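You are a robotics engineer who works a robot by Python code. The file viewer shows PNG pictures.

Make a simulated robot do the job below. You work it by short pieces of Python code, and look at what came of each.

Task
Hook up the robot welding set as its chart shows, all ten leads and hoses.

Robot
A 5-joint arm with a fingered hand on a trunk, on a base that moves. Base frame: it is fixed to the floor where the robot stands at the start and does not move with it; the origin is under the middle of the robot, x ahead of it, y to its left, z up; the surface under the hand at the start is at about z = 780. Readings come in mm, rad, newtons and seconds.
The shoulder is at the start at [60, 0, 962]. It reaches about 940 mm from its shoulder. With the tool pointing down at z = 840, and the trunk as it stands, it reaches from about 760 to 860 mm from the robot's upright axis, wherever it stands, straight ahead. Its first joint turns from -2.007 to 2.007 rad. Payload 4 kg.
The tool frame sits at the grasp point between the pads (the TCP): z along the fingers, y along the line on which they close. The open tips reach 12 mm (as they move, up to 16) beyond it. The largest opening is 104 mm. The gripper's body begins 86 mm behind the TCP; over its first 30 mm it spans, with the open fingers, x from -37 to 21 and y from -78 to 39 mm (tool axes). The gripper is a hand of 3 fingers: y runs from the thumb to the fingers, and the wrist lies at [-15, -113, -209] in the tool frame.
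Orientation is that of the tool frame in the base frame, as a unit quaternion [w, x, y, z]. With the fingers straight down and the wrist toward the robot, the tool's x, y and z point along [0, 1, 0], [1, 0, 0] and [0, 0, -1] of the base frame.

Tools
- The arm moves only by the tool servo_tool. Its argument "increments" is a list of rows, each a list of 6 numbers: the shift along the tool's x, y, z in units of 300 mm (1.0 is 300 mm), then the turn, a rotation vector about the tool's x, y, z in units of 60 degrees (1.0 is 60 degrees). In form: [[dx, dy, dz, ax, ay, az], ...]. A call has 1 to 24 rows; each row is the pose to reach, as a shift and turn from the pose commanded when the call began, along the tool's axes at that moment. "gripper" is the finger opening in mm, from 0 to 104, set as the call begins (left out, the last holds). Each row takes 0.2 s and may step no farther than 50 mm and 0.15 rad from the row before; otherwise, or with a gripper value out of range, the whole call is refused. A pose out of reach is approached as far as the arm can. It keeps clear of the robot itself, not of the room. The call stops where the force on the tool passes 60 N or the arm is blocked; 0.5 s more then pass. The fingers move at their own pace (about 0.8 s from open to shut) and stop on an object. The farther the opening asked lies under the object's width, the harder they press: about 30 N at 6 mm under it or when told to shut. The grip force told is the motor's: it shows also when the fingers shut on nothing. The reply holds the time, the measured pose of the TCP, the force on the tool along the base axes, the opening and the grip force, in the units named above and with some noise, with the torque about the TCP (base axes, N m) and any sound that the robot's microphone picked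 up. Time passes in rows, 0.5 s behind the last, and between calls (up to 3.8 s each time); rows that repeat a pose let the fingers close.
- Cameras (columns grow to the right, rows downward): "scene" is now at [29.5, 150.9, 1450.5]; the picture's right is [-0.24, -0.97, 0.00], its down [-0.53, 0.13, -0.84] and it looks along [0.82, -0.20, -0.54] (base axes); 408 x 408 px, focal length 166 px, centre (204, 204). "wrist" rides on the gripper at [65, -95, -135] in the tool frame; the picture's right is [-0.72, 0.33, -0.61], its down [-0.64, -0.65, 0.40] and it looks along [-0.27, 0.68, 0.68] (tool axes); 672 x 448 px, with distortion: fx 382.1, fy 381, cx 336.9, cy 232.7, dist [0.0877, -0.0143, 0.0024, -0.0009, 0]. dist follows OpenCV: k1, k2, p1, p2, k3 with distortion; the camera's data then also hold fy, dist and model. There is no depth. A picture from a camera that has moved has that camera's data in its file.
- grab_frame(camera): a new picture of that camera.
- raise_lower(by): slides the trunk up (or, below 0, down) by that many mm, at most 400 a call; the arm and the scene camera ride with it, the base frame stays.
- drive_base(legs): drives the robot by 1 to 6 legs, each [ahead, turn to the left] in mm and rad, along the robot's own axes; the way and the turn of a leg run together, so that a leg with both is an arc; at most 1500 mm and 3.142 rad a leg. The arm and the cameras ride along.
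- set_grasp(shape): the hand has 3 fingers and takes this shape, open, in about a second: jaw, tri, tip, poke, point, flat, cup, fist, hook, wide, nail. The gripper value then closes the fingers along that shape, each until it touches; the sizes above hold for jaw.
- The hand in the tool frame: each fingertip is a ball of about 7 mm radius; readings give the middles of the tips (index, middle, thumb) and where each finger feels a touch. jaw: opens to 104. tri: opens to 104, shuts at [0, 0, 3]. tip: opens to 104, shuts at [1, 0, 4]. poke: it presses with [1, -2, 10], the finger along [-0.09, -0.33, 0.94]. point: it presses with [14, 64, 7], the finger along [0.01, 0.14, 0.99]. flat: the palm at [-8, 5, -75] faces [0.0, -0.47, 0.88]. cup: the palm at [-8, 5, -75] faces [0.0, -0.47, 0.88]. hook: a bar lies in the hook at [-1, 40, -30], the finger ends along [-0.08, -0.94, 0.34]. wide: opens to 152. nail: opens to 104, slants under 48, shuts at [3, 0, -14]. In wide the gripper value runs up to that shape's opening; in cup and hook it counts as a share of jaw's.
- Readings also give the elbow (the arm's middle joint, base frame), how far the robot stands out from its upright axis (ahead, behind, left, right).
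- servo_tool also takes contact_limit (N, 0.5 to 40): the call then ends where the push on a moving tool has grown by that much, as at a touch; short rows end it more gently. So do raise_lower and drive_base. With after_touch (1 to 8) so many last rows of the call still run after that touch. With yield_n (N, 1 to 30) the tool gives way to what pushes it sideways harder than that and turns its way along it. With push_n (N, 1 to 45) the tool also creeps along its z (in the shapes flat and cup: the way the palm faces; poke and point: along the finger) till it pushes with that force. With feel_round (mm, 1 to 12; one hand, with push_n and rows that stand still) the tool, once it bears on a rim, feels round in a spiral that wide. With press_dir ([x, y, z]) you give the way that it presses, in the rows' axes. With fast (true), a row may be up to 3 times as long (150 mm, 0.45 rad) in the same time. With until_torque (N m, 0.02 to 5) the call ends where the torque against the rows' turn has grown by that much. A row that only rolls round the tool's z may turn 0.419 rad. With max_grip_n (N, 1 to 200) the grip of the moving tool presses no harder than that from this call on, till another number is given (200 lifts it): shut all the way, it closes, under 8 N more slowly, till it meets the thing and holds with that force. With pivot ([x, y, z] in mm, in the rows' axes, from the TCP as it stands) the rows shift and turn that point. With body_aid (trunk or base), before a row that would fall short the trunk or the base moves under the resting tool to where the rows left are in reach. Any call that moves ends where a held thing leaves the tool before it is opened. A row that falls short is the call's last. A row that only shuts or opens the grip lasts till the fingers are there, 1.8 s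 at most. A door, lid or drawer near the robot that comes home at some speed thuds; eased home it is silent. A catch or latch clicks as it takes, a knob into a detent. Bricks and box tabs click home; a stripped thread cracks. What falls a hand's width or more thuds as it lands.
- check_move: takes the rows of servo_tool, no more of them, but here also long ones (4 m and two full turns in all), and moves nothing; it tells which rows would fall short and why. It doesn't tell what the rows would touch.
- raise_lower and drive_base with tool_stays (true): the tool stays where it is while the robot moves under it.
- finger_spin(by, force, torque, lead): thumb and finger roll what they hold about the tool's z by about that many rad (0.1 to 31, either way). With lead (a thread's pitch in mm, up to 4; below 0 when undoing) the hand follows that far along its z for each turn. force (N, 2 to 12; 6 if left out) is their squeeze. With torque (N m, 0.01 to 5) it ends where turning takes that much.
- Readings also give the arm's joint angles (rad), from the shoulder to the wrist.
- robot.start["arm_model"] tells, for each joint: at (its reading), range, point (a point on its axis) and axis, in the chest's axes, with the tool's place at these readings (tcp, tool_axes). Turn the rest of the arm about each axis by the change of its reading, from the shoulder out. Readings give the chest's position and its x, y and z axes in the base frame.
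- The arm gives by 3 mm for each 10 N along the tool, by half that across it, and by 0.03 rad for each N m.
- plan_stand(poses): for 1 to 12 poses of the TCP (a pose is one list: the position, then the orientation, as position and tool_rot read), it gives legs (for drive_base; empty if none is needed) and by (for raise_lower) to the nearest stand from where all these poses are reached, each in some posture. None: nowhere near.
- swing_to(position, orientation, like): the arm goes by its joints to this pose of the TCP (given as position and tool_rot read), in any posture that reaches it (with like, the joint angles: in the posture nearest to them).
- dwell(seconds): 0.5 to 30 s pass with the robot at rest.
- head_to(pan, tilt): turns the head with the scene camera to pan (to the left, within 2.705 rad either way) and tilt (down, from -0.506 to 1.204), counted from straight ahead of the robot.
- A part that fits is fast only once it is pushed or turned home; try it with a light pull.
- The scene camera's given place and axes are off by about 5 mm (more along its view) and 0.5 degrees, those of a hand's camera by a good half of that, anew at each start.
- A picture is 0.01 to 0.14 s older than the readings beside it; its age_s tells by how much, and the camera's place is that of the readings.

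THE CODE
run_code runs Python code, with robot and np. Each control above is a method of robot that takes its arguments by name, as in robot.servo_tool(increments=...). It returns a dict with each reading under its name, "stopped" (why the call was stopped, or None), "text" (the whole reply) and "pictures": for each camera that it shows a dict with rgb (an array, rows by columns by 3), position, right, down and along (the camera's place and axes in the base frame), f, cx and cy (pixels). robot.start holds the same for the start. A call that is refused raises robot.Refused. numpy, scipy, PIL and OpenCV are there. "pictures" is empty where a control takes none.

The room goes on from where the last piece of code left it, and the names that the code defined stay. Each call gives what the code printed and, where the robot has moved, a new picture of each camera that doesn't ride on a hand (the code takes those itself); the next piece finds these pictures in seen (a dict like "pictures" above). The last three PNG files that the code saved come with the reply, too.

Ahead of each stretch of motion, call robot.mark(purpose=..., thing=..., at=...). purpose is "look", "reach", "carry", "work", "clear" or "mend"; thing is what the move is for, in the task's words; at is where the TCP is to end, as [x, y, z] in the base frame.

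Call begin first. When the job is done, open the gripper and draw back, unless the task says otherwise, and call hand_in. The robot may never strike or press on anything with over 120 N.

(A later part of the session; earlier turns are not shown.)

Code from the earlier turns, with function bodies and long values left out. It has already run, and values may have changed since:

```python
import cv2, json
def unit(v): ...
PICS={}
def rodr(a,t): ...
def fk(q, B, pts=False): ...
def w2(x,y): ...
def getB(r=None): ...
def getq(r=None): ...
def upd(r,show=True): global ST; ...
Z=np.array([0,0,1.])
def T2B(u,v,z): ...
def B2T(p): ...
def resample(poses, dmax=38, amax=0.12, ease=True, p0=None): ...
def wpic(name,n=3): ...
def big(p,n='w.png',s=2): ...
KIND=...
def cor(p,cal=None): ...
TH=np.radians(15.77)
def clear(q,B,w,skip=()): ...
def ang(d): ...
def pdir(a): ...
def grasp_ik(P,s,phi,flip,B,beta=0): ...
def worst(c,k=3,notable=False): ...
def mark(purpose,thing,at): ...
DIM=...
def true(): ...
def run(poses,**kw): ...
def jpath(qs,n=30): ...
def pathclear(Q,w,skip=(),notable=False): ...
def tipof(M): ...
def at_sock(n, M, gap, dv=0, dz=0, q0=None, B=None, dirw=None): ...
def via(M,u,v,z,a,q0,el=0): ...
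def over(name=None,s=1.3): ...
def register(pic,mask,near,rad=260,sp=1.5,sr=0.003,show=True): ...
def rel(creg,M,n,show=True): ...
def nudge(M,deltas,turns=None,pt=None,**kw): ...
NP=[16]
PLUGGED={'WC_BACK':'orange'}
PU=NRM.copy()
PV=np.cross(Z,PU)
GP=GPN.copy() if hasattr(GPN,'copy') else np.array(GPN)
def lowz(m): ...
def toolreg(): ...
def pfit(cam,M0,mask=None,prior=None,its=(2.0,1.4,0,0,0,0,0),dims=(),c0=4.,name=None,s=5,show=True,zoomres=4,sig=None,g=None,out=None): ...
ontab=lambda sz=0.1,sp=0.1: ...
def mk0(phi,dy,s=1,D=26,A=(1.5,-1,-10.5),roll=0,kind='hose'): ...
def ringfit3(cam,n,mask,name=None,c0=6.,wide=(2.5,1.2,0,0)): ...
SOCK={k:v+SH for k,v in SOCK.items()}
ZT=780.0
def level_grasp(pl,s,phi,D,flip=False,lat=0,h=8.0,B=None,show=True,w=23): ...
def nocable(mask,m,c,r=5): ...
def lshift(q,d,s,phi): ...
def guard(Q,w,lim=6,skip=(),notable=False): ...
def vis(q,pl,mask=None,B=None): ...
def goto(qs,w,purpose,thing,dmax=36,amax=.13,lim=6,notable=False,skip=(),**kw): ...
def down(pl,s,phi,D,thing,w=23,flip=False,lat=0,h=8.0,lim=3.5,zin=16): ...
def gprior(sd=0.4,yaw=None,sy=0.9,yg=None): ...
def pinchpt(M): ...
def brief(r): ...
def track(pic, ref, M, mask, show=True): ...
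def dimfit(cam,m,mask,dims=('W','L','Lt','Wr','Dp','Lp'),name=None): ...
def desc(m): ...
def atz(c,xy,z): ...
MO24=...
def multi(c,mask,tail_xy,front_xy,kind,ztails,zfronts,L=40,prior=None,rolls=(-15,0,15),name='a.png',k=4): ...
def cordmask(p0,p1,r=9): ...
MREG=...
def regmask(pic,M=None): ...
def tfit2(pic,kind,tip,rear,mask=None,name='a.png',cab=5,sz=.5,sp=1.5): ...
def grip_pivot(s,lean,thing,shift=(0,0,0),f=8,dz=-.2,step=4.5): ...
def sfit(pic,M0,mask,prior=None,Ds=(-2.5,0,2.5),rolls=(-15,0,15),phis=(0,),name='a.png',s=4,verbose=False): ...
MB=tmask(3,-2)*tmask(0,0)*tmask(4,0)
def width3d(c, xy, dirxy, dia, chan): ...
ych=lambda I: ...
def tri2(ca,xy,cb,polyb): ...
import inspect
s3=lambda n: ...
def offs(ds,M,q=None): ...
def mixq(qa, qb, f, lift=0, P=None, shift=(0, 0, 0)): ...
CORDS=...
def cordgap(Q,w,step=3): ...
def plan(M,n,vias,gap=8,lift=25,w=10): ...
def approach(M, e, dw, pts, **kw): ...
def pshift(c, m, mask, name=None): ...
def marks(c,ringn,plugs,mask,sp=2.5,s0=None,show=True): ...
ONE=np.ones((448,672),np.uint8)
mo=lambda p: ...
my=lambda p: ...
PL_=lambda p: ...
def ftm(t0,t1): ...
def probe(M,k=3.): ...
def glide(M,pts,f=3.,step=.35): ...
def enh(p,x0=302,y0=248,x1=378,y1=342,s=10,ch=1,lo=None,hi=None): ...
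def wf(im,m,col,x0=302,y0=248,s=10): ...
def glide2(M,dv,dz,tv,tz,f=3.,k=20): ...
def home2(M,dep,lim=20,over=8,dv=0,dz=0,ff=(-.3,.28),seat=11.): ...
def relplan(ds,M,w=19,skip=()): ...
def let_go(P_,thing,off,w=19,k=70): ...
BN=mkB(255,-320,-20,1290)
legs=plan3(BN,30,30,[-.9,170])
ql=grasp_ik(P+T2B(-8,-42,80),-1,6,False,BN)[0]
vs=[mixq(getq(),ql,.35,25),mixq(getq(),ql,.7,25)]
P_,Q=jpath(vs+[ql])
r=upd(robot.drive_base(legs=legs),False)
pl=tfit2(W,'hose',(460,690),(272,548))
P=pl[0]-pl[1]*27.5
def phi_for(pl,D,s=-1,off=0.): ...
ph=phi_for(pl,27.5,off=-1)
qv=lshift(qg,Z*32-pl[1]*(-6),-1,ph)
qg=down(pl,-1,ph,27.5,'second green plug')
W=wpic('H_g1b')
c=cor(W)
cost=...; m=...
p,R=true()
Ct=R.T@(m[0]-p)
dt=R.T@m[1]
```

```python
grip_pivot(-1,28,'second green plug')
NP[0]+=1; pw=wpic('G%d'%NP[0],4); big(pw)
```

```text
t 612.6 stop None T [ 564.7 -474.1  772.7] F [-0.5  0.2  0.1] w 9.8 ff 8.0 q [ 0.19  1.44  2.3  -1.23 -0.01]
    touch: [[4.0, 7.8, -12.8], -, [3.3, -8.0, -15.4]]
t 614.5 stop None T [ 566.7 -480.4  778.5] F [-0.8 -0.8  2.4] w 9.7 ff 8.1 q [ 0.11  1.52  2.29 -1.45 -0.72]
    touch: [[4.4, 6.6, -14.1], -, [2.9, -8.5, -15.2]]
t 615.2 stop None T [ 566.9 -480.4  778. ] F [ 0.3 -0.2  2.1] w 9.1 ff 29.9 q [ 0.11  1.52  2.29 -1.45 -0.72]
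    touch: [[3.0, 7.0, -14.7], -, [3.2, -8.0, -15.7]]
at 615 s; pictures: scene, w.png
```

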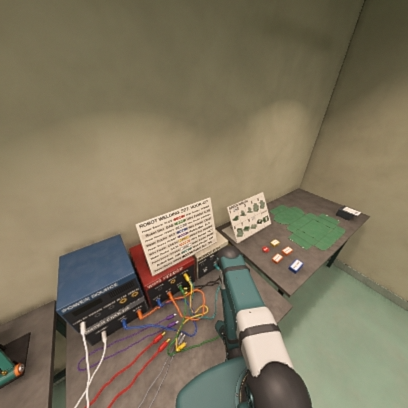

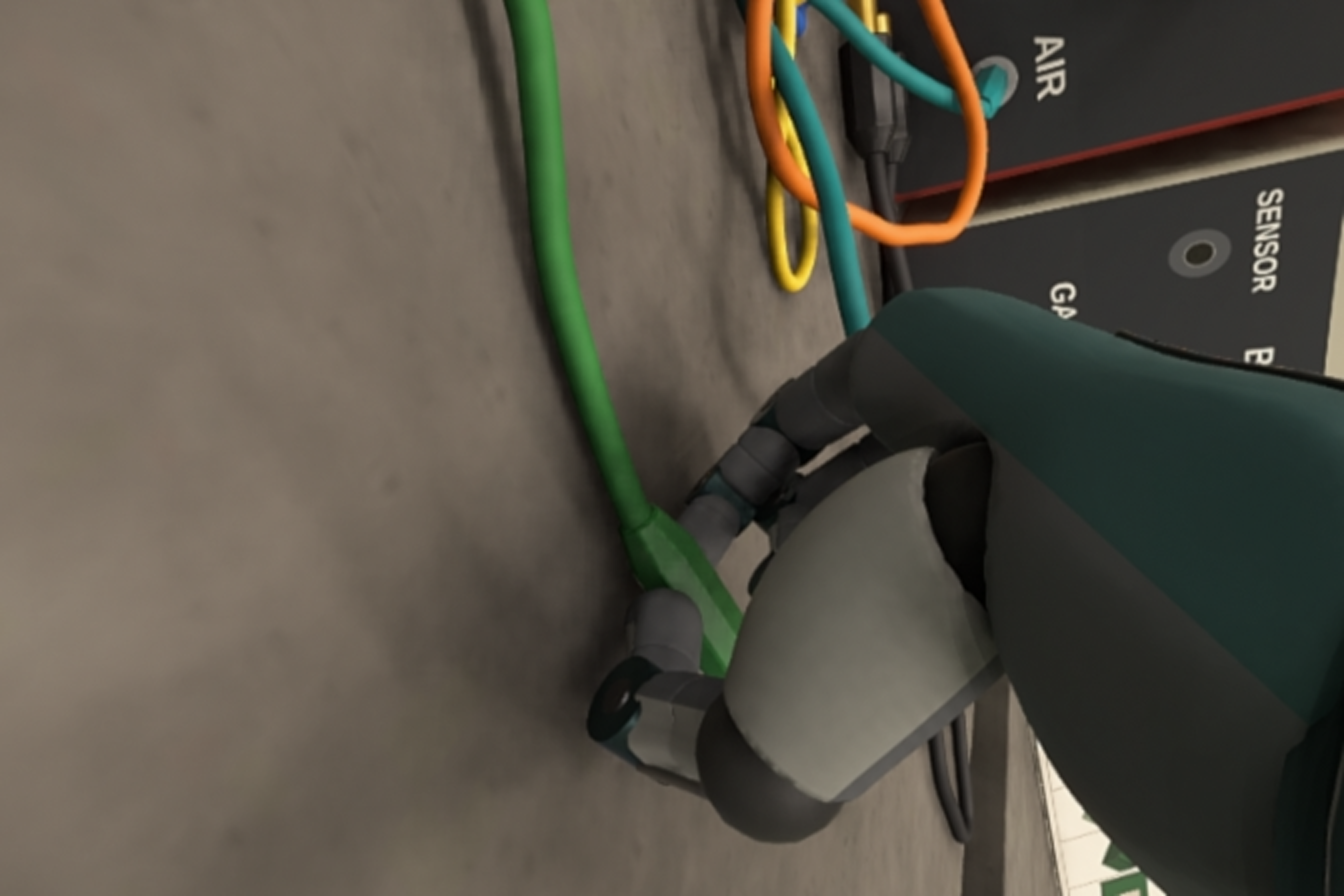

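```python
MT_=MB*cordmask((638,518),(595,410),8)
M=sfit(pw,mk0(23,0,-1,26,A=(2.7,-1,-15),kind='hose'),MT_,prior=gprior(sd=.2,sy=.4,yg=-.6),phis=(-4,4)); print(ftm(615,616))
cr=register(pw,regmask(pw,M),SOCK['RB_SENSOR'],rad=300,sp=4,sr=.006); SHB=cr['position']-cor(pw)['position']
cA=register(PICS['A_gas'],regmask(PICS['A_gas']),SOCK['WF_GAS'],rad=300,show=False); cB=register(PICS['H_g1'],regmask(PICS['H_g1']),SOCK['RB_AIR'],rad=250,sp=4,sr=.006,show=False)
tA=[(400,412),(340,400),(270,372),(200,400),(158,480),(152,590),(128,680),(90,790),(20,880),(-20,930)]
t1=[tri2(cB,xy,cA,tA) for xy in [(200,125),(280,235),(410,275),(530,218),(630,188),(715,185)]]; print(t1)
oA=[(560,725),(500,758),(440,762),(385,735),(360,670),(368,570),(390,470),(420,425)]
o2=[tri2(cr,xy,cA,oA) for xy in [(975,130),(960,222),(900,235),(800,185),(762,100)]]; print(o2)
```

```text
[(np.float64(0.22), [-34.8, -0.5, -1.4]), (np.float64(0.22), [-34.9, -0.5, -1.4]), (np.float64(0.22), [-34.8, -0.5, -1.4]), (np.float64(0.22), [-34.8, -0.5, -1.4])]
   cost 0.22   A [  2.5  -0.6 -15.2] D 24.3 phi 20.4 yaw -1.2 tip [-34.8  -0.5  -1.3]
(1, array([  3.7,  10.1, -13.4]), array([  2.2, -13.4, -15.2]), np.float64(3.7), array([0., 0.]))
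reg [-1.  -1.1  1.4] [-0.04 -0.16  0.19] sd [0.3 0.  0.1] 4349 2.6
[(array([ 660., -417.,  825.]), np.float64(0.2)), (array([ 643., -438.,  821.]), np.float64(0.3)), (array([ 655., -472.,  814.]), np.float64(0.3)), (array([ 698., -509.,  815.]), np.float64(0.3)), (array([ 738., -552.,  817.]), np.float64(0.3)), (array([ 757., -591.,  828.]), np.float64(0.2))]
[(array([ 806., -447.,  835.]), np.float64(0.0)), (array([ 747., -463.,  833.]), np.float64(1.4)), (array([ 750., -465.,  812.]), np.float64(0.1)), (array([ 703., -427.,  793.]), np.float64(0.1)), (array([ 688., -398.,  793.]), np.float64(5.9))]
at 615 s; pictures: a.png
```

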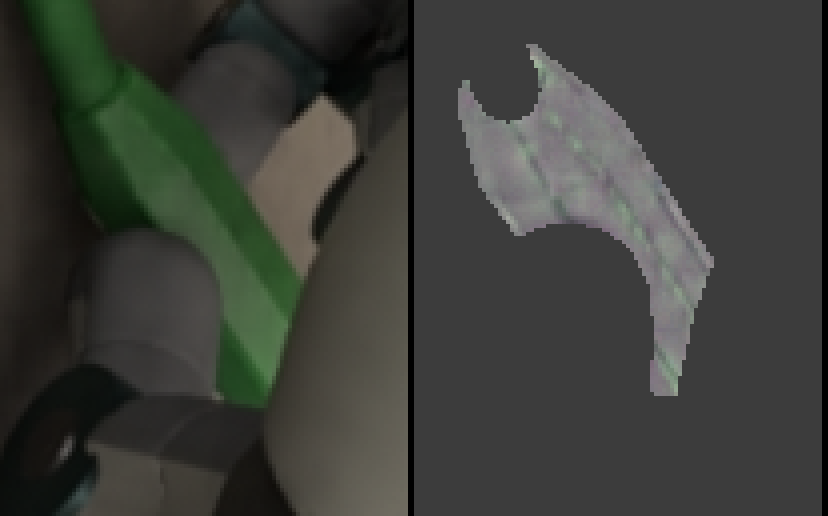

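```python
n='RB_GAS'
CORDS={'yarch':CORDS['yarch'],'teal1':([(690,-390,805),(660,-417,825),(643,-438,821),(655,-472,814),(698,-509,815),(738,-552,817),(757,-591,828),(800,-630,834),(834,-647,836)],3.5),
 'oloop':([(822,-372,815),(814,-449,840),(785,-470,836),(750,-465,815),(703,-427,795)],3.5),'black':([(845,-470,786),(825,-540,789),(805,-640,784),(780,-760,784)],12)}
q0=offs([(0,0,28)],M)[0]; qb=via(M,720,-555,890,-15,at_sock(n,M,8)[0]); v1=mixq(q0,qb,.35,20); v2=mixq(q0,qb,.7,15)
qs,P_,Q=plan(M,n,[v1,v2,qb,(815,-564,878,-2),(858,-566,858,0)],lift=28)
print([B2T(p+R@tipof(M)).round(0).tolist() for p,R in P_[::15]],worst(clear(at_sock(n,M,-15.5)[0],getB(),10),3))
P_,Q=jpath(qs[:-1]); guard(Q[20:],10,6); mark('carry','second green plug',fk(at_sock(n,M,-15.5)[0],getB())[0]); Pr=resample(P_,28,.12); print(len(Pr)); r=run(Pr)
NP[0]+=1; pic=wpic('V%d'%NP[0],4); big(pic); S=over()
```

```text
q [ 0.    0.96  1.51 -1.45 -2.17] [ 0.11  1.52  2.39  0.08 -0.72] [('RB', 30.9, (19, 190)), ('table', 33.5, (2, 190)), ('WF', 34.0, (36, 190))]
211 {'yarch': ((66.2, 36), 192), 'teal1': ((31.8, 6), 21), 'oloop': ((31.9, 41), 210), 'black': ((13.2, 2), 210)}
[[570.0, -511.0, 794.0], [572.0, -512.0, 825.0], [600.0, -524.0, 848.0], [618.0, -530.0, 863.0], [626.0, -531.0, 872.0], [642.0, -535.0, 880.0], [666.0, -542.0, 888.0], [682.0, -546.0, 888.0], [694.0, -548.0, 887.0], [714.0, -553.0, 889.0], [751.0, -561.0, 890.0], [799.0, -563.0, 882.0], [833.0, -565.0, 872.0], [858.0, -566.0, 858.0], [873.0, -566.0, 836.0]] [('RB', 7.4, 19), ('WF', 11.9, 36), ('table', 33.6, 2)]
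path [('table', 41.4, (0, 0)), ('RB', 46.1, (19, 160)), ('WF', 48.7, (36, 160))]
20
t 619.6 stop None T [ 825.2 -574.6  848.1] F [ 0.  -0.9  0. ] w 8.1 ff 29.8 q [ 0.01  1.16  1.62  0.05 -2.17]
    touch: [[4.2, 6.2, -14.1], -, [3.2, -8.0, -16.1]]
at 620 s; pictures: scene, w.png, o2.png
```

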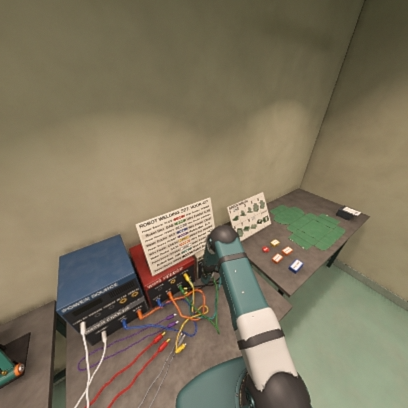

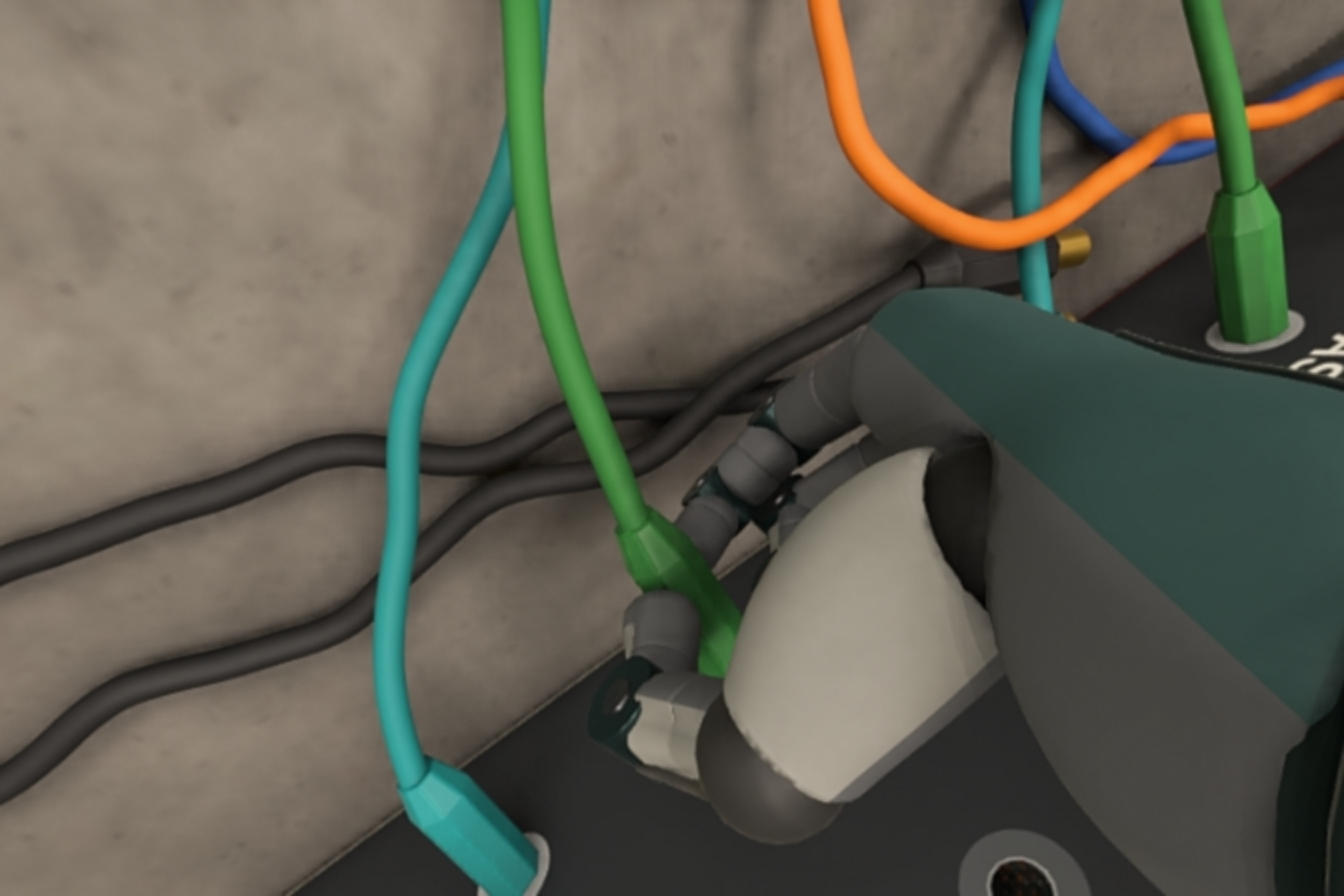

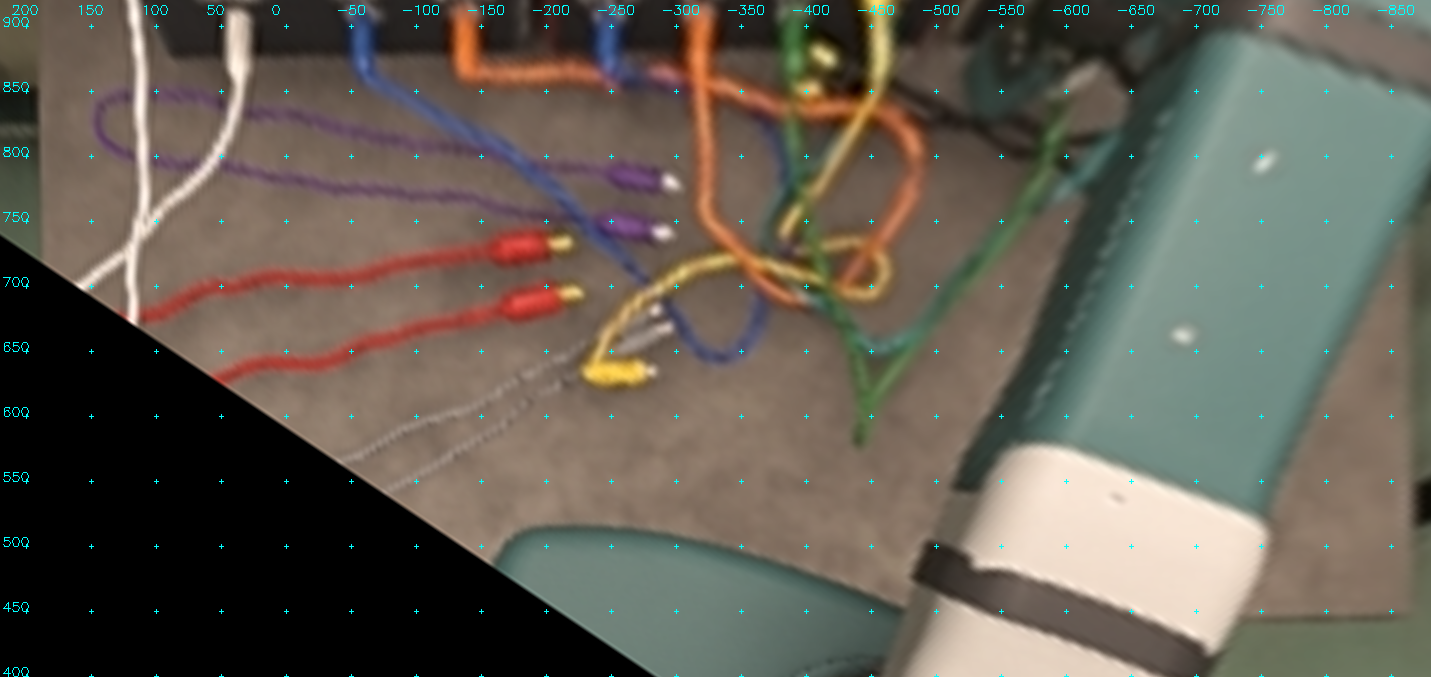

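```python
MT_=MB*cordmask((634,522),(595,420),8)
M=sfit(pic,M,MT_,prior=gprior(sd=.2,sy=.4,yg=-.6),Ds=(0,),rolls=(-8,0,8))
mh=regmask(pic,M); c1=register(pic,mh,SOCK[n],rad=230,sp=3); _=rel(c1,M,n)
creg=marks(cor(pic),['RB_AIR','WF_GAS','RB_SENSOR'],[],mh,sp=3,s0=SHB); p,R,e=rel(creg,M,n); d=R@M[1]; dw=np.degrees([d@PV,d[2]])
def seated(c,nn,mask):
    res=[]
    for ro in (0,11,22,33):
        m0=(SOCK[nn],PU,rodr(PU,np.radians(ro))@Z,DIM[KIND[nn]]); x,cost=pfit(c,m0,mask,prior=lambda x:np.r_[(x[0]-SOCK[nn])/.5,(x[1]-PU)/.02],its=(2,1.4,1,0,0,0),show=False); res.append((cost,x))
    x=min(res,key=lambda x:x[0]); print('   ',nn,round(x[0],2),B2T(x[1][0]-SOCK[nn]).round(1),np.degrees([x[1][1]@PV,x[1][1][2]]).round(1)); return x[1]
LM={'RB_AIR':seated(creg,'RB_AIR',cordmask((413,775),(395,720),7)),'WF_GAS':seated(creg,'WF_GAS',cordmask((1240,185),(1230,130),7))}
SHB=creg['position']-cor(pic)['position']; REF=[pic,M]
approach(M,e,dw,[(-9,0,6),(-4,0,0)],step=7)
```

```text
[(np.float64(0.31), [-35.8, -0.3, -0.7]), (np.float64(0.31), [-35.8, -0.3, -0.6]), (np.float64(0.31), [-35.7, -0.3, -0.7])]
   cost 0.31   A [  2.8  -0.6 -14.3] D 25.4 phi 19.6 yaw -1.0 tip [-35.7  -0.3  -0.6]
reg [ 0.8 -2.5  1.7] [-0.02 -0.   -0.01] sd [0.9 0.6 0.6] 576 1.3
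   tip(depth,left,up) [-21.5  -0.4  23.7] dir [0.8 0.4]
    [('RB_AIR', [-0.2, 0.2, -0.2]), ('WF_GAS', [0.1, -0.0, 0.1]), ('RB_SENSOR', [0.1, -0.1, 0.2])] shift [ 1.5  -2.46  0.88] sd [0.32 0.23 0.28]
   tip(depth,left,up) [-20.8  -0.4  22.9] dir [0.8 0.4]
    RB_AIR 0.43 [-0.3 -0.3  0.3] [-2.6 -0. ]
    WF_GAS 0.53 [-0.2 -0.2  0.1] [-0.1 -0.1]
t 621.4 stop None T [ 841.3 -574.7  824.8] F [-0.   0.6 -0.8] w 8.1 ff 30.7 q [-0.    1.25  1.5   0.1  -2.14]
    touch: [[4.0, 6.0, -14.4], -, [3.3, -7.8, -15.9]]
at 621 s; pictures: scene, a.png
```

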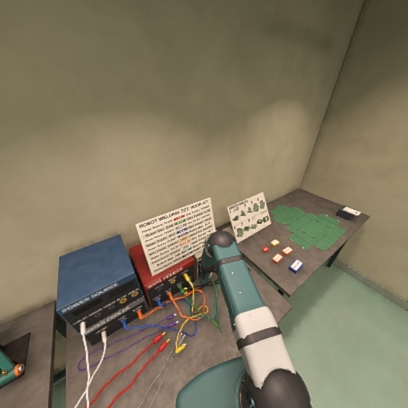

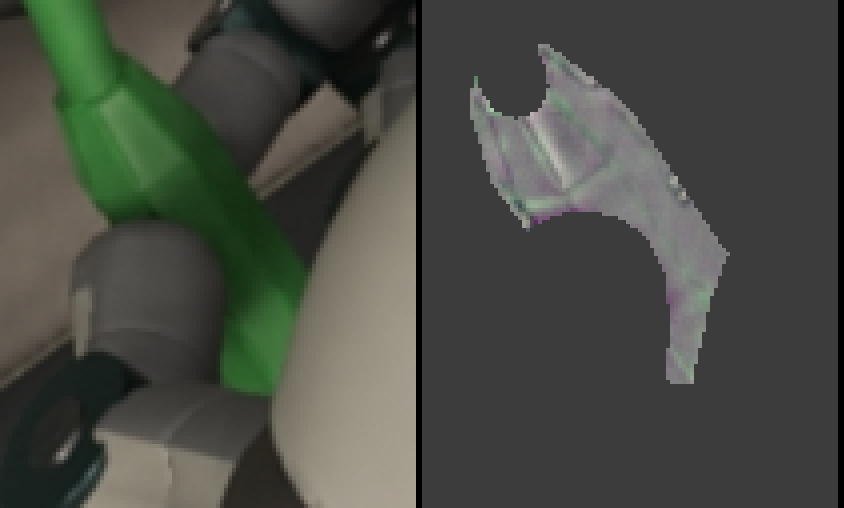

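```python
def lmask(c,nn,r=7):
    # keep the cord at a seated plug's tail out of its fit
    m=LM[nn]; return nocable(ONE,m,c,5)
def s6(n,rn,ln,show=True):
    global pic,creg
    NP[0]+=1; pic=wpic('V%d'%NP[0],4); M=track(pic,REF[0],REF[1],MT_,True); c=cor(pic); c=dict(c,position=c['position']+SHB); mh=regmask(pic,M)
    creg=marks(c,rn,[(k,LM[k],lmask(c,k)*MREG) for k in ln],mh,sp=1.5,show=show); p,R,e=rel(creg,M,n); d=R@M[1]; return M,e,np.degrees([d@PV,d[2]])
see6=s6
del s6
M,e,dw=see6(n,['RB_AIR','WF_GAS','RB_SENSOR'],['RB_AIR','WF_GAS']); big(pic)
```

```text
track [ 0.16  0.03 -0.1  -0.49] res 0.65 tip [-35.9  -0.3  -0.6]
    [('RB_AIR', [-0.7, 0.1, -0.8]), ('WF_GAS', [2.0, 0.6, 2.9]), ('RB_SENSOR', [-0.3, -0.1, -0.8]), ('RB_AIR', [-0.5, -0.2, -0.4]), ('WF_GAS', [-0.4, -0.4, -0.9])] shift [ 0.31  0.16 -0.1 ] sd [0.21 0.17 0.19]
   tip(depth,left,up) [-2.7  0.9 -0.2] dir [0.4 0.2]
at 622 s; pictures: w.png
```

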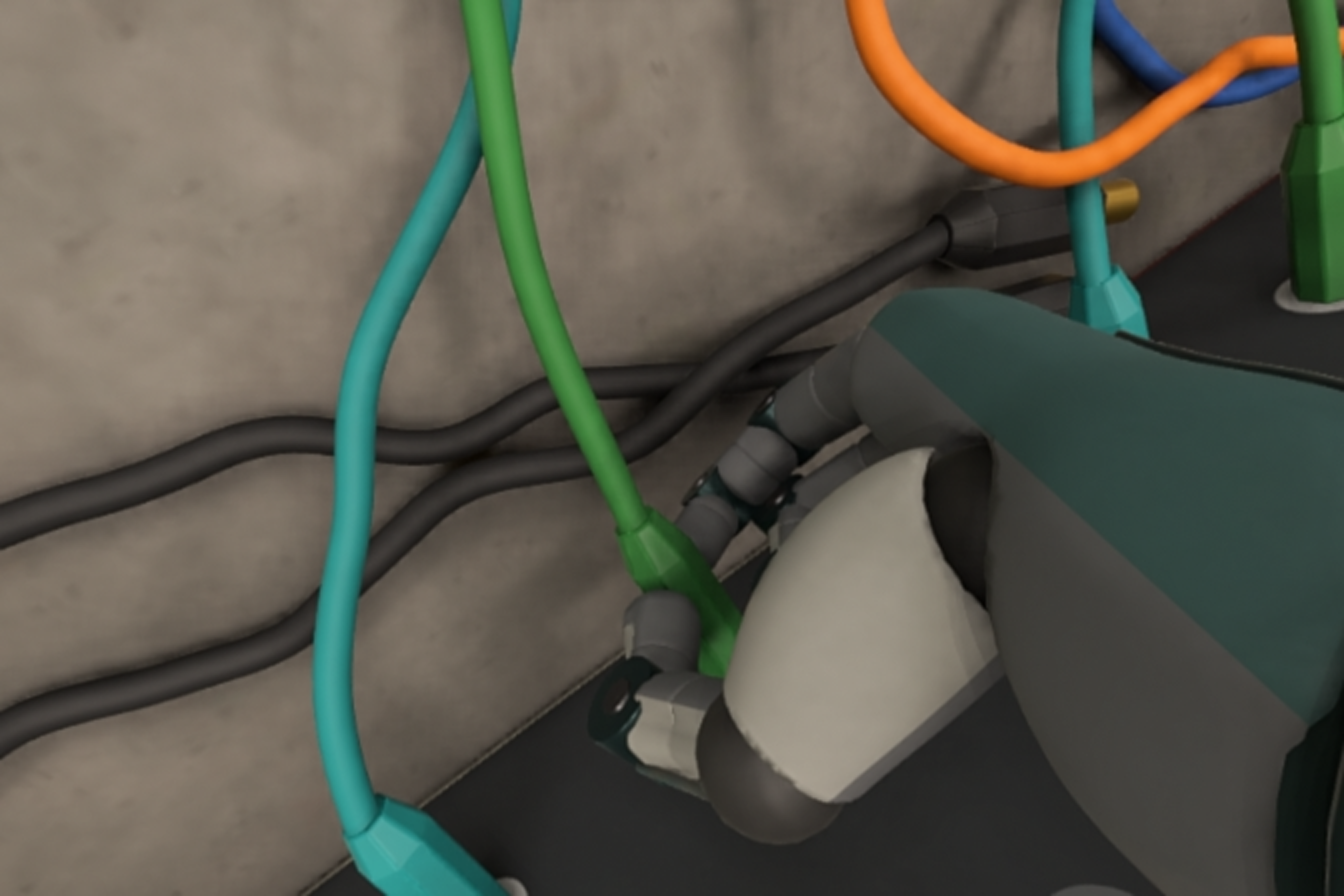

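```python
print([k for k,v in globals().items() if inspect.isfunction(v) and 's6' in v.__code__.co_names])
def marks(c,ringn,plugs,mask,sp=2.5,s0=None,show=True):
    obs=[]
    for nn in ringn:
        try: o=ringfit3(c,nn,mask)
        except Exception: o=None
        if o is not None: obs.append(('r'+nn,o[1],unit(SOCK[nn]-c['position'])))
    for nm,m,mk in plugs:
        try: sh,vz,cost=pshift(c,m,mk); obs.append((nm,sh,vz))
        except Exception: pass
    w=np.ones(len(obs))
    for it in range(12):
        H=np.eye(3)/sp**2; g=np.zeros(3) if s0 is None else s0/sp**2
        for wi,(nm,sh,vz) in zip(w,obs): Pn=(np.eye(3)-np.outer(vz,vz))/.3**2*wi; H=H+Pn; g=g+Pn@sh
        x=np.linalg.solve(H,g); rs=[sh-vz*(sh@vz)-(x-vz*(x@vz)) for nm,sh,vz in obs]; w=np.array([1/(1+(r@r)/.6**2)**(1 if it<4 else 2) for r in rs])
    if show: print('   ',[(o[0],B2T(r).round(1).tolist()) for o,r in zip(obs,rs)],'shift',B2T(x).round(2),'sd',np.sqrt(np.diag(np.linalg.inv(H))).round(2))
    return dict(c,position=c['position']+x)
RN=(['RB_AIR','RB_SENSOR'],['RB_AIR','WF_GAS']); M,e,dw=see6(n,*RN)
```

```text
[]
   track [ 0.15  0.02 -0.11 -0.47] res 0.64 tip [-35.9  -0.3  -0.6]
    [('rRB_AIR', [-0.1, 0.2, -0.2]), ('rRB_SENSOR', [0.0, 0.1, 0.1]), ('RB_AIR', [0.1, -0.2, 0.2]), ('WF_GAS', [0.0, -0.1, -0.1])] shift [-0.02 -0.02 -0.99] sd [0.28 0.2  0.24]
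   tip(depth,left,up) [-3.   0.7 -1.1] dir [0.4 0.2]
at 622 s; pictures: none, as the robot has not moved
```

```python
def feed(M,e,tgt=(0,-.3),lim=3,depth=5):
    l,u=tgt[0]-e[1],tgt[1]-e[2]; g=-e[0]; ks=np.r_[np.arange(max(.4,g-1.6),g+2.2,.55),np.arange(g+2.8,g+depth+.1,1.)]
    return nudge(M,[(max(0,g-2.4),l,u)]+[(k,l,u) for k in ks],contact_limit=lim)
mark('work','green plug into the robot box GAS socket',fk(at_sock(n,M,-15.5)[0],getB())[0])
feed(M,e,(-.1,-.2)); M,e,dw=see6(n,*RN)
```

```text
t 623.5 stop stopped in row 7: the force on the tool changed by as much a T [ 845.1 -574.5  824.7] F [-1.1  0.   0. ] w 8.0 ff 30.1 q [-0.    1.25  1.49  0.1  -2.14]
    touch: [[2.9, 6.5, -13.9], -, [3.4, -8.4, -15.0]]
   track [ 0.68  0.1  -0.85 -0.75] res 1.01 tip [-36.5  -0.2  -0.9]
    [('rRB_AIR', [-0.1, 0.3, -0.2]), ('rRB_SENSOR', [0.0, -0.0, 0.0]), ('RB_AIR', [-0.1, -0.1, -0.0]), ('WF_GAS', [0.1, 0.0, 0.1])] shift [-0.59  1.   -1.01] sd [0.27 0.2  0.24]
   tip(depth,left,up) [ 0.2  0.2 -0.1] dir [0.9 0.7]
at 624 s; pictures: scene
```

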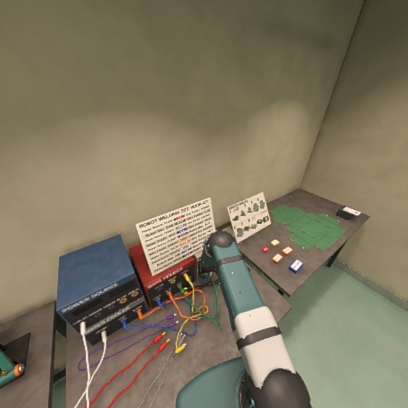

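```python
glide2(M,-.1,-3.3,-.5,-3.2,k=10)
M,e,dw=see6(n,*RN)
```

```text
t 626.0 stop None T [ 845.5 -573.9  823.7] F [-0.5 -1.  -0.1] w 8.1 ff 29.8 q [-0.    1.27  1.43  0.21 -2.13]
    touch: [[3.1, 6.2, -14.3], -, [3.5, -8.7, -14.6]]
   track [ 0.42  0.35 -0.69 -0.18] res 1.38 tip [-36.2  -0.3  -0.6]
    [('rRB_AIR', [-0.1, 0.6, -0.4]), ('rRB_SENSOR', [0.1, -0.0, 0.1]), ('RB_AIR', [-0.2, -0.0, -0.1]), ('WF_GAS', [0.1, -0.0, 0.0])] shift [ 0.41  0.65 -0.53] sd [0.28 0.23 0.27]
   tip(depth,left,up) [ 1.2 -1.1 -3.4] dir [ 0.  -2.8]
at 626 s; pictures: scene
```

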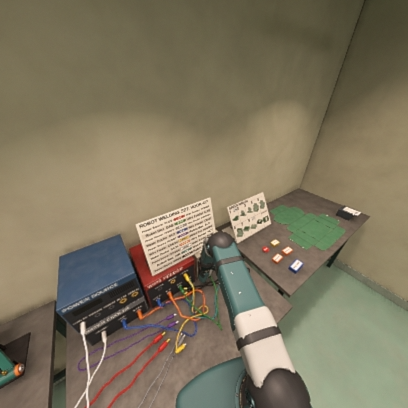

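```python
nudge(M,[(k,0,0) for k in np.arange(.8,5,.8)],contact_limit=3.5)
M,e,dw=see6(n,*RN); p,R=toolreg(); print('pinch',B2T(p+R@pinchpt(M)-SOCK[n]).round(1))
```

```text
t 628.0 stop None T [ 849.4 -574.3  824.5] F [-3.   0.7 -1.4] w 8.1 ff 30.3 q [-0.    1.28  1.41  0.23 -2.13]
    touch: [[3.3, 6.8, -13.7], -, [3.6, -8.6, -15.4]]
   track [ 0.43  0.54 -0.61 -0.4 ] res 1.66 tip [-36.1  -0.3  -0.4]
    [('rRB_AIR', [-0.1, 0.3, -0.2]), ('rRB_SENSOR', [0.3, -0.1, 0.6]), ('RB_AIR', [-0.0, -0.1, 0.0]), ('WF_GAS', [-0.0, -0.1, -0.1])] shift [-0.12 -0.26 -0.94] sd [0.26 0.22 0.28]
   tip(depth,left,up) [ 4.2 -1.3 -4.2] dir [ 0. -3.]
pinch [-37.1  -1.4  -2.1]
at 628 s; pictures: scene
```

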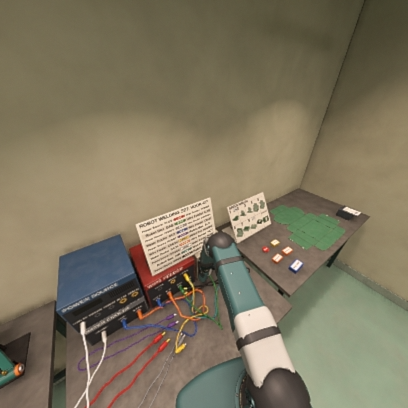

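```python
r=home2(M,4.5,dv=.9,dz=1.4); NP[0]+=1; pic=wpic('V%d'%NP[0],4); big(pic)
```

```text
t 630.2 stop None T [ 861.5 -574.6  825.7] F [-16.3   2.2  -6.6] w 8.2 ff 30.3 q [-0.01  1.3   1.34  0.28 -2.12]
    touch: [[2.8, 5.2, -13.2], -, [3.9, -7.9, -14.9]]
    heard: snap
snap [-0.09 -0.08  0.15]
at 630 s; pictures: scene, w.png
```

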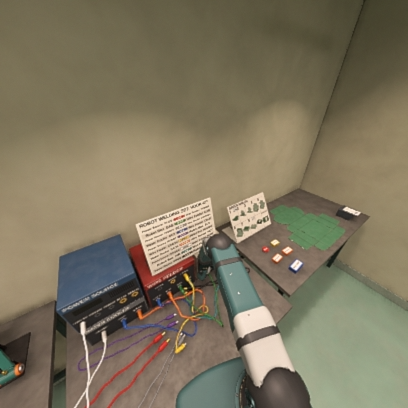

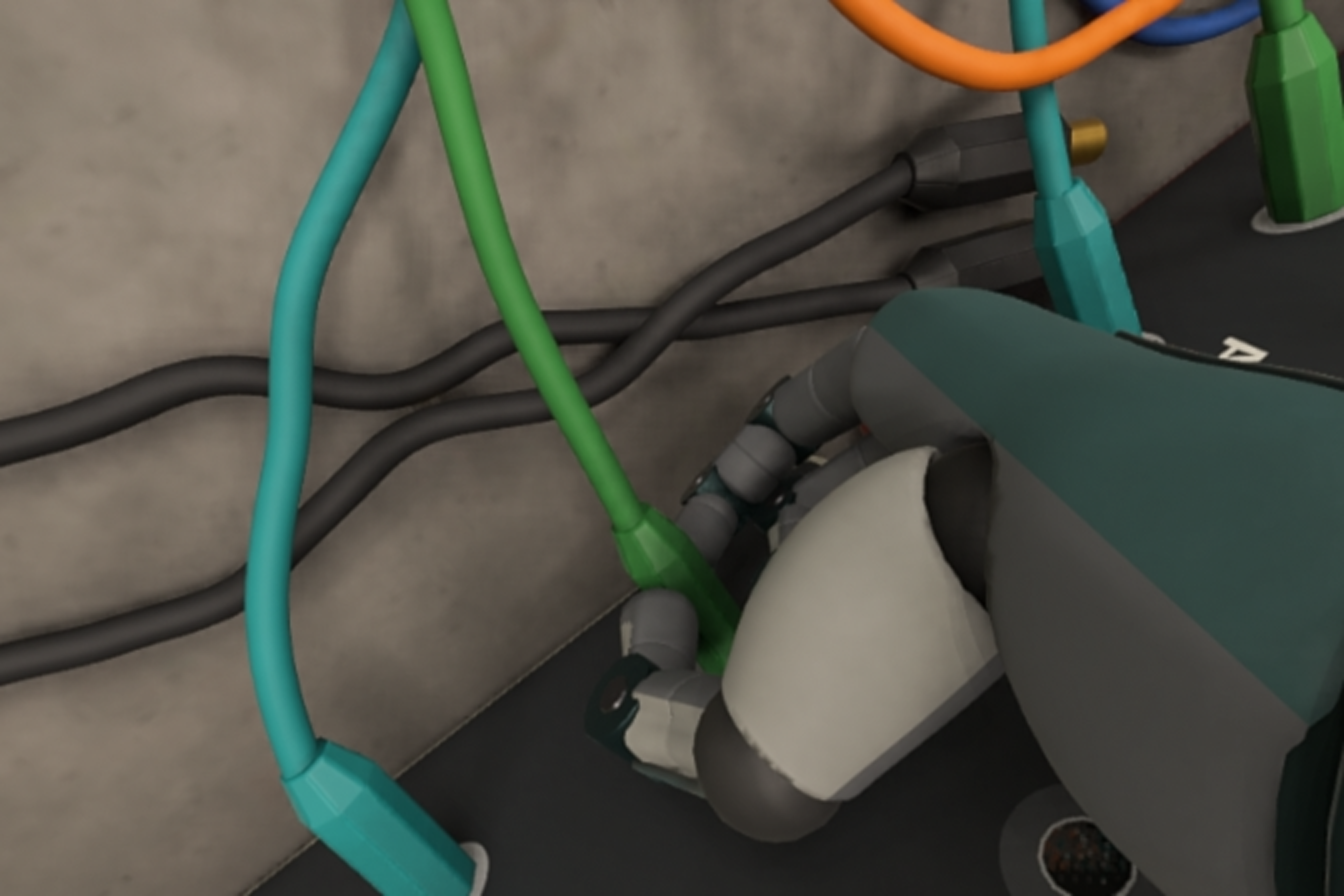

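```python
PLUGGED['RB_GAS']='green'
CORDS['g2']=([(834,-566,836),(760,-545,835),(680,-490,825),(600,-445,800)],3.5); CORDS['g1']=([(834,-380,836),(770,-385,835),(690,-410,830),(600,-445,800)],3.5)
CORDS['yfree']=([(712,-347,805),(705,-310,820),(680,-265,830),(650,-240,815),(633,-231,797)],3)
dy=pdir(-90); yl=(T2B(634,-275,790),dy,Z,DIM['ctl']); P=yl[0]-dy*27
for dd in [(0,-40,85),(-15,-40,85),(-20,-50,75),(-30,-40,70),(-10,-55,90)]:
    qx,e,an=grasp_ik(P+T2B(*dd),-1,-5,False,getB()); print(dd,round(an),qx.round(2),vis(qx,yl,MO24))
ql=grasp_ik(P+T2B(-18,-45,80),-1,-5,False,getB())[0]
qs=offs([(-6,4,6),(-14,11,19),(-32,18,45),(-75,28,85)],M); vs=[mixq(qs[-1],ql,.35,22,shift=(-20,-20,0)),mixq(qs[-1],ql,.7,22,shift=(-20,-12,0))]
P_,Q=jpath(qs); print(pathclear(Q,19),cordgap(Q,19)); P2,Q2=jpath(qs+vs+[ql]); print(pathclear(Q2[60:],24),cordgap(Q2[60:],24),len(resample(P2,36,.13)))
```

```text
(0, -40, 85) -91 [-0.44  1.11  2.45 -1.07  0.14] (34.0, [231.0, 325.0])
(-15, -40, 85) -91 [-0.45  1.13  2.48 -1.12  0.14] (29.0, [243.0, 304.0])
(-20, -50, 75) -93 [-0.42  1.17  2.47 -1.15  0.14] (41.0, [238.0, 283.0])
(-30, -40, 70) -91 [-0.45  1.2   2.48 -1.18  0.14] (24.0, [265.0, 277.0])
(-10, -55, 90) -94 [-0.4   1.1   2.49 -1.1   0.14] (57.0, [213.0, 302.0])
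[('RB_GAS', -2.6, (24, 0)), ('RB', 7.2, (36, 0)), ('WF', 9.8, (36, 0))] {'yarch': ((42.6, 36), 75), 'teal1': ((58.3, 27), 0), 'oloop': ((38.9, 10), 36), 'black': ((16.5, 5), 0), 'g2': ((11.6, 24), 18), 'g1': ((101.9, 36), 33), 'yfree': ((175.9, 6), 120)}
[('WF_CRASH', 67.0, (36, 0)), ('table', 82.0, (0, 150)), ('WF', 91.5, (36, 0))] {'yarch': ((51.6, 6), 51), 'teal1': ((68.1, 0), 81), 'oloop': ((66.9, 2), 0), 'black': ((112.1, 0), 0), 'g2': ((65.7, 0), 0), 'g1': ((63.7, 1), 75), 'yfree': ((51.7, 2), 150)} 20
at 630 s; pictures: none, as the robot has not moved
```

```python
P_,Q=jpath(qs[:3]); let_go(P_,'green plug',-PU*4.5+PV*1.2-Z*2,k=60)
goto([qs[3]]+vs+[ql],24,'reach','yellow plug')
W=wpic('H_y2'); big(W); S=over()
```

```text
t 632.3 stop None T [ 836.1 -556.8  870.1] F [-0.3  0.1  0. ] w 18.0 ff 0.0 q [-0.03  1.12  1.58  0.21 -2.11]
path [('RB_GAS', 30.9, (0, 0)), ('WF', 34.3, (36, 0)), ('RB', 36.1, (19, 0))]
t 636.6 stop None T [ 615.5 -295.9  858.6] F [-0.   0.6  0.5] w 23.7 ff 0.2 q [-0.43  1.14  2.48 -1.14  0.14]
at 637 s; pictures: scene, w.png, o2.png
```

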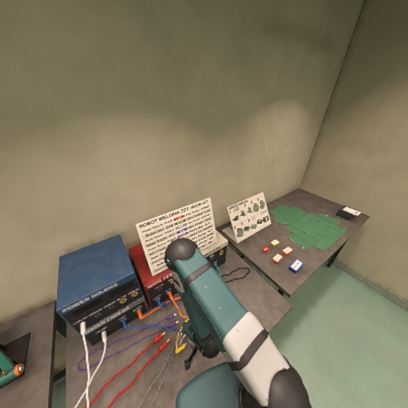

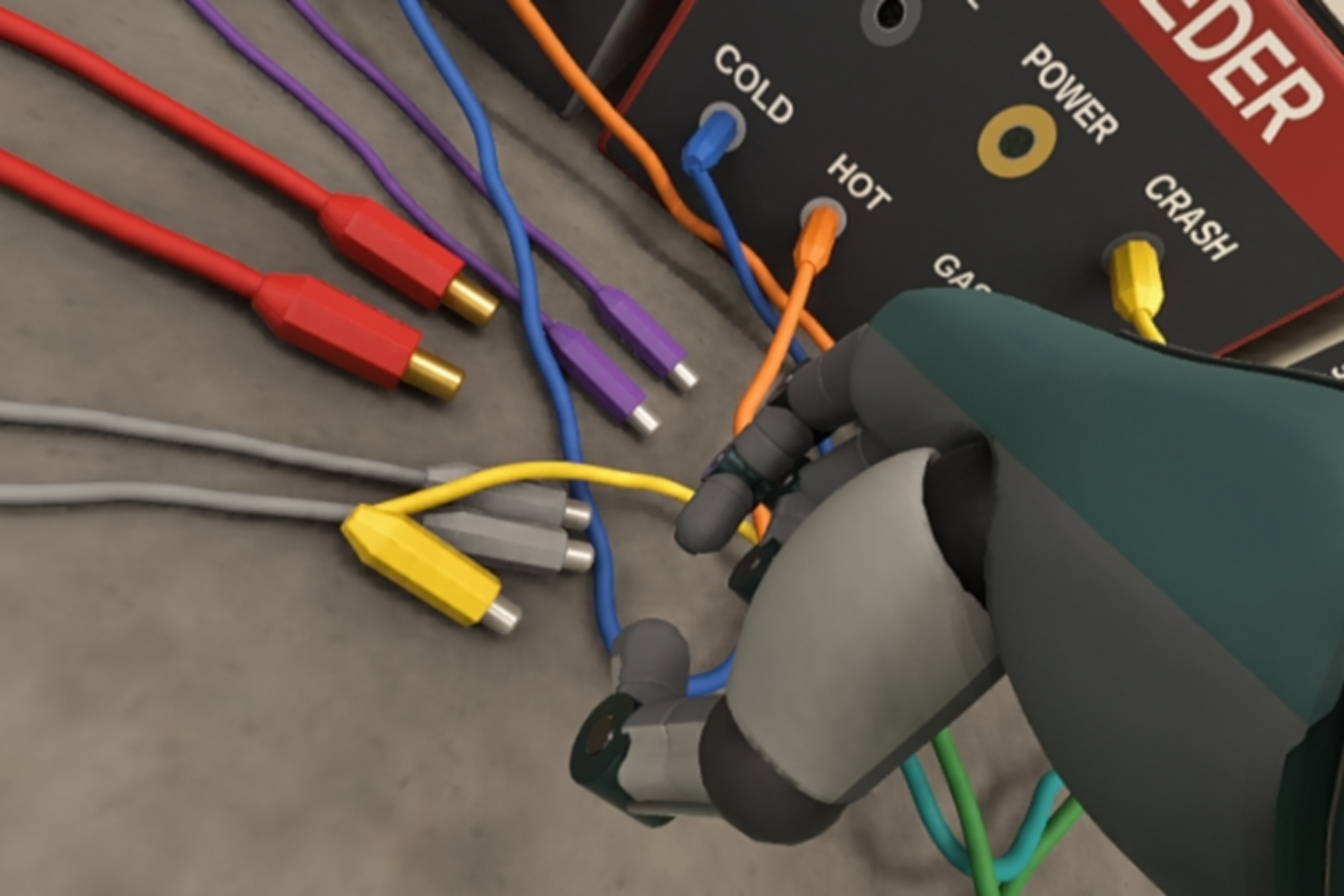

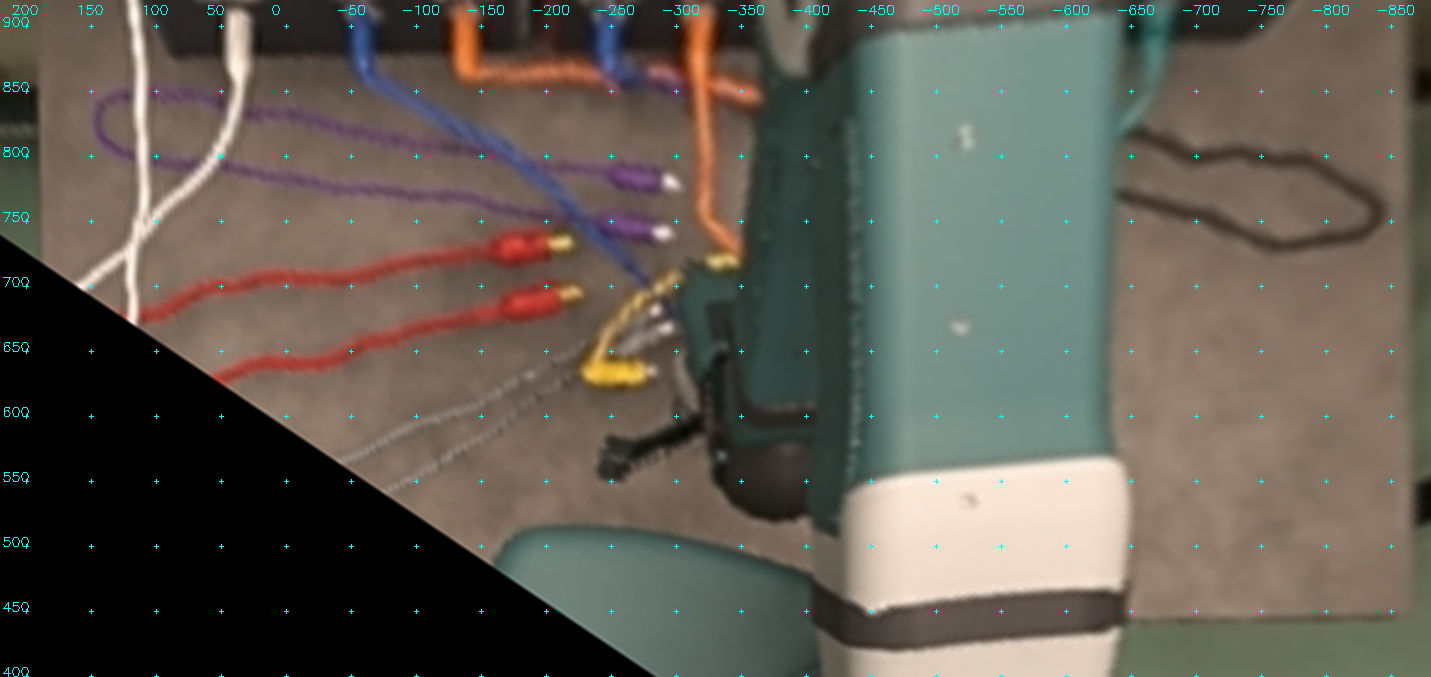

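```python
c=register(W,regmask(W),SOCK['WF_HOT'],rad=300,sp=3); c0=cor(W)
mk_=MO24*cordmask((375,510),(470,482),6)
yl=multi(c0,mk_,w2(352,522),w2(515,622),'ctl',(792,800,808),(785,789),prior=lambda m:np.array([(lowz(m)-ZT)/.5]),k=3)
print(lowz(yl))
for xy,dd in [((420,500),(.9,-.35)),((490,477),(.95,-.25)),((560,470),(1,0)),((650,482),(1,.25))]: print(xy,width3d(c0,xy,dd,5.5,ych))
yA=[(753,110),(752,200),(735,265),(700,330),(660,378),(600,410)]
print([tri2(c,xy,cA,yA) for xy in [(420,500),(490,477),(560,470),(650,482)]])
FITKW=dict(g=1.5,c0=5)
my_=cv2.erode((ych(W['rgb'].astype(float))<.12).astype(np.uint8),np.ones((5,5),np.uint8))
print([atz(c0,xy,787.8) for xy in [(592,557),(415,520),(590,516),(428,478)]])
rA=tfit2(W,'pow',(493,313),(325,212),name=None); rB=tfit2(W,'pow',(457,384),(258,293),name=None)
xa=dimfit(c0,rA,MO24,name='b.png'); xb=dimfit(c0,rB,MO24,name='c.png'); FITKW={}
```

```text
reg [1.9 0.1 1. ] [-0.02 -0.12 -0.43] sd [0.1 0.  0. ] 8681 2.7
0.69 mid [ 630.4 -251.   791.1] ang -85.4 pitch -9.9 tip [ 633. -282.  786.] tail [ 628. -226.  796.]
0.7 mid [ 630.3 -251.   791.3] ang -85.1 pitch -10.3 tip [ 633. -282.  786.] tail [ 628. -226.  796.]
0.7 mid [ 630.4 -251.   791.1] ang -85.4 pitch -9.9 tip [ 633. -282.  786.] tail [ 628. -226.  796.]
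best 0.7 mid [ 630.3 -251.   791.3] ang -85.0 pitch -10.6 tip [ 633. -282.  786.] tail [ 628. -226.  796.]
779.9725780776391
(420, 500) (array([ 608., -237.,  857.]), np.float64(12.9))
(490, 477) (array([ 634., -247.,  842.]), np.float64(10.8))
(560, 470) (array([ 635., -259.,  858.]), np.float64(11.2))
(650, 482) (array([ 666., -287.,  840.]), np.float64(9.2))
[(array([ 649., -236.,  792.]), np.float64(0.2)), (array([ 659., -248.,  809.]), np.float64(0.1)), (array([ 651., -260.,  842.]), np.float64(0.0)), (array([ 715., -301.,  789.]), np.float64(0.2))]
[(np.float64(669.0), np.float64(-295.0), np.float64(788.0)), (np.float64(643.0), np.float64(-240.0), np.float64(788.0)), (np.float64(683.0), np.float64(-288.0), np.float64(788.0)), (np.float64(658.0), np.float64(-235.0), np.float64(788.0))]
0.66 mid [ 727.7 -180.   790.4] ang -85.8 pitch 1.3 tip [ 730. -217.  791.] tail [ 726. -154.  790.]
0.51 mid [ 685.6 -187.4  790.3] ang -77.9 pitch 0.4 tip [ 693. -224.  791.] tail [ 680. -162.  790.]
[ 727.7 -179.9  790.5] -85.3 0.65 {'W': 21.13, 'L': 36.24, 'Lt': 10.74, 'Wr': 9.86, 'Dp': 11.42, 'Lp': 17.5, 'ch': 0.5}
[ 685.2 -187.2  790.4] -77.4 0.49 {'W': 20.77, 'L': 36.11, 'Lt': 10.24, 'Wr': 10.2, 'Dp': 11.59, 'Lp': 17.55, 'ch': 0.5}
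at 637 s; pictures: a.png, b.png, c.png
```

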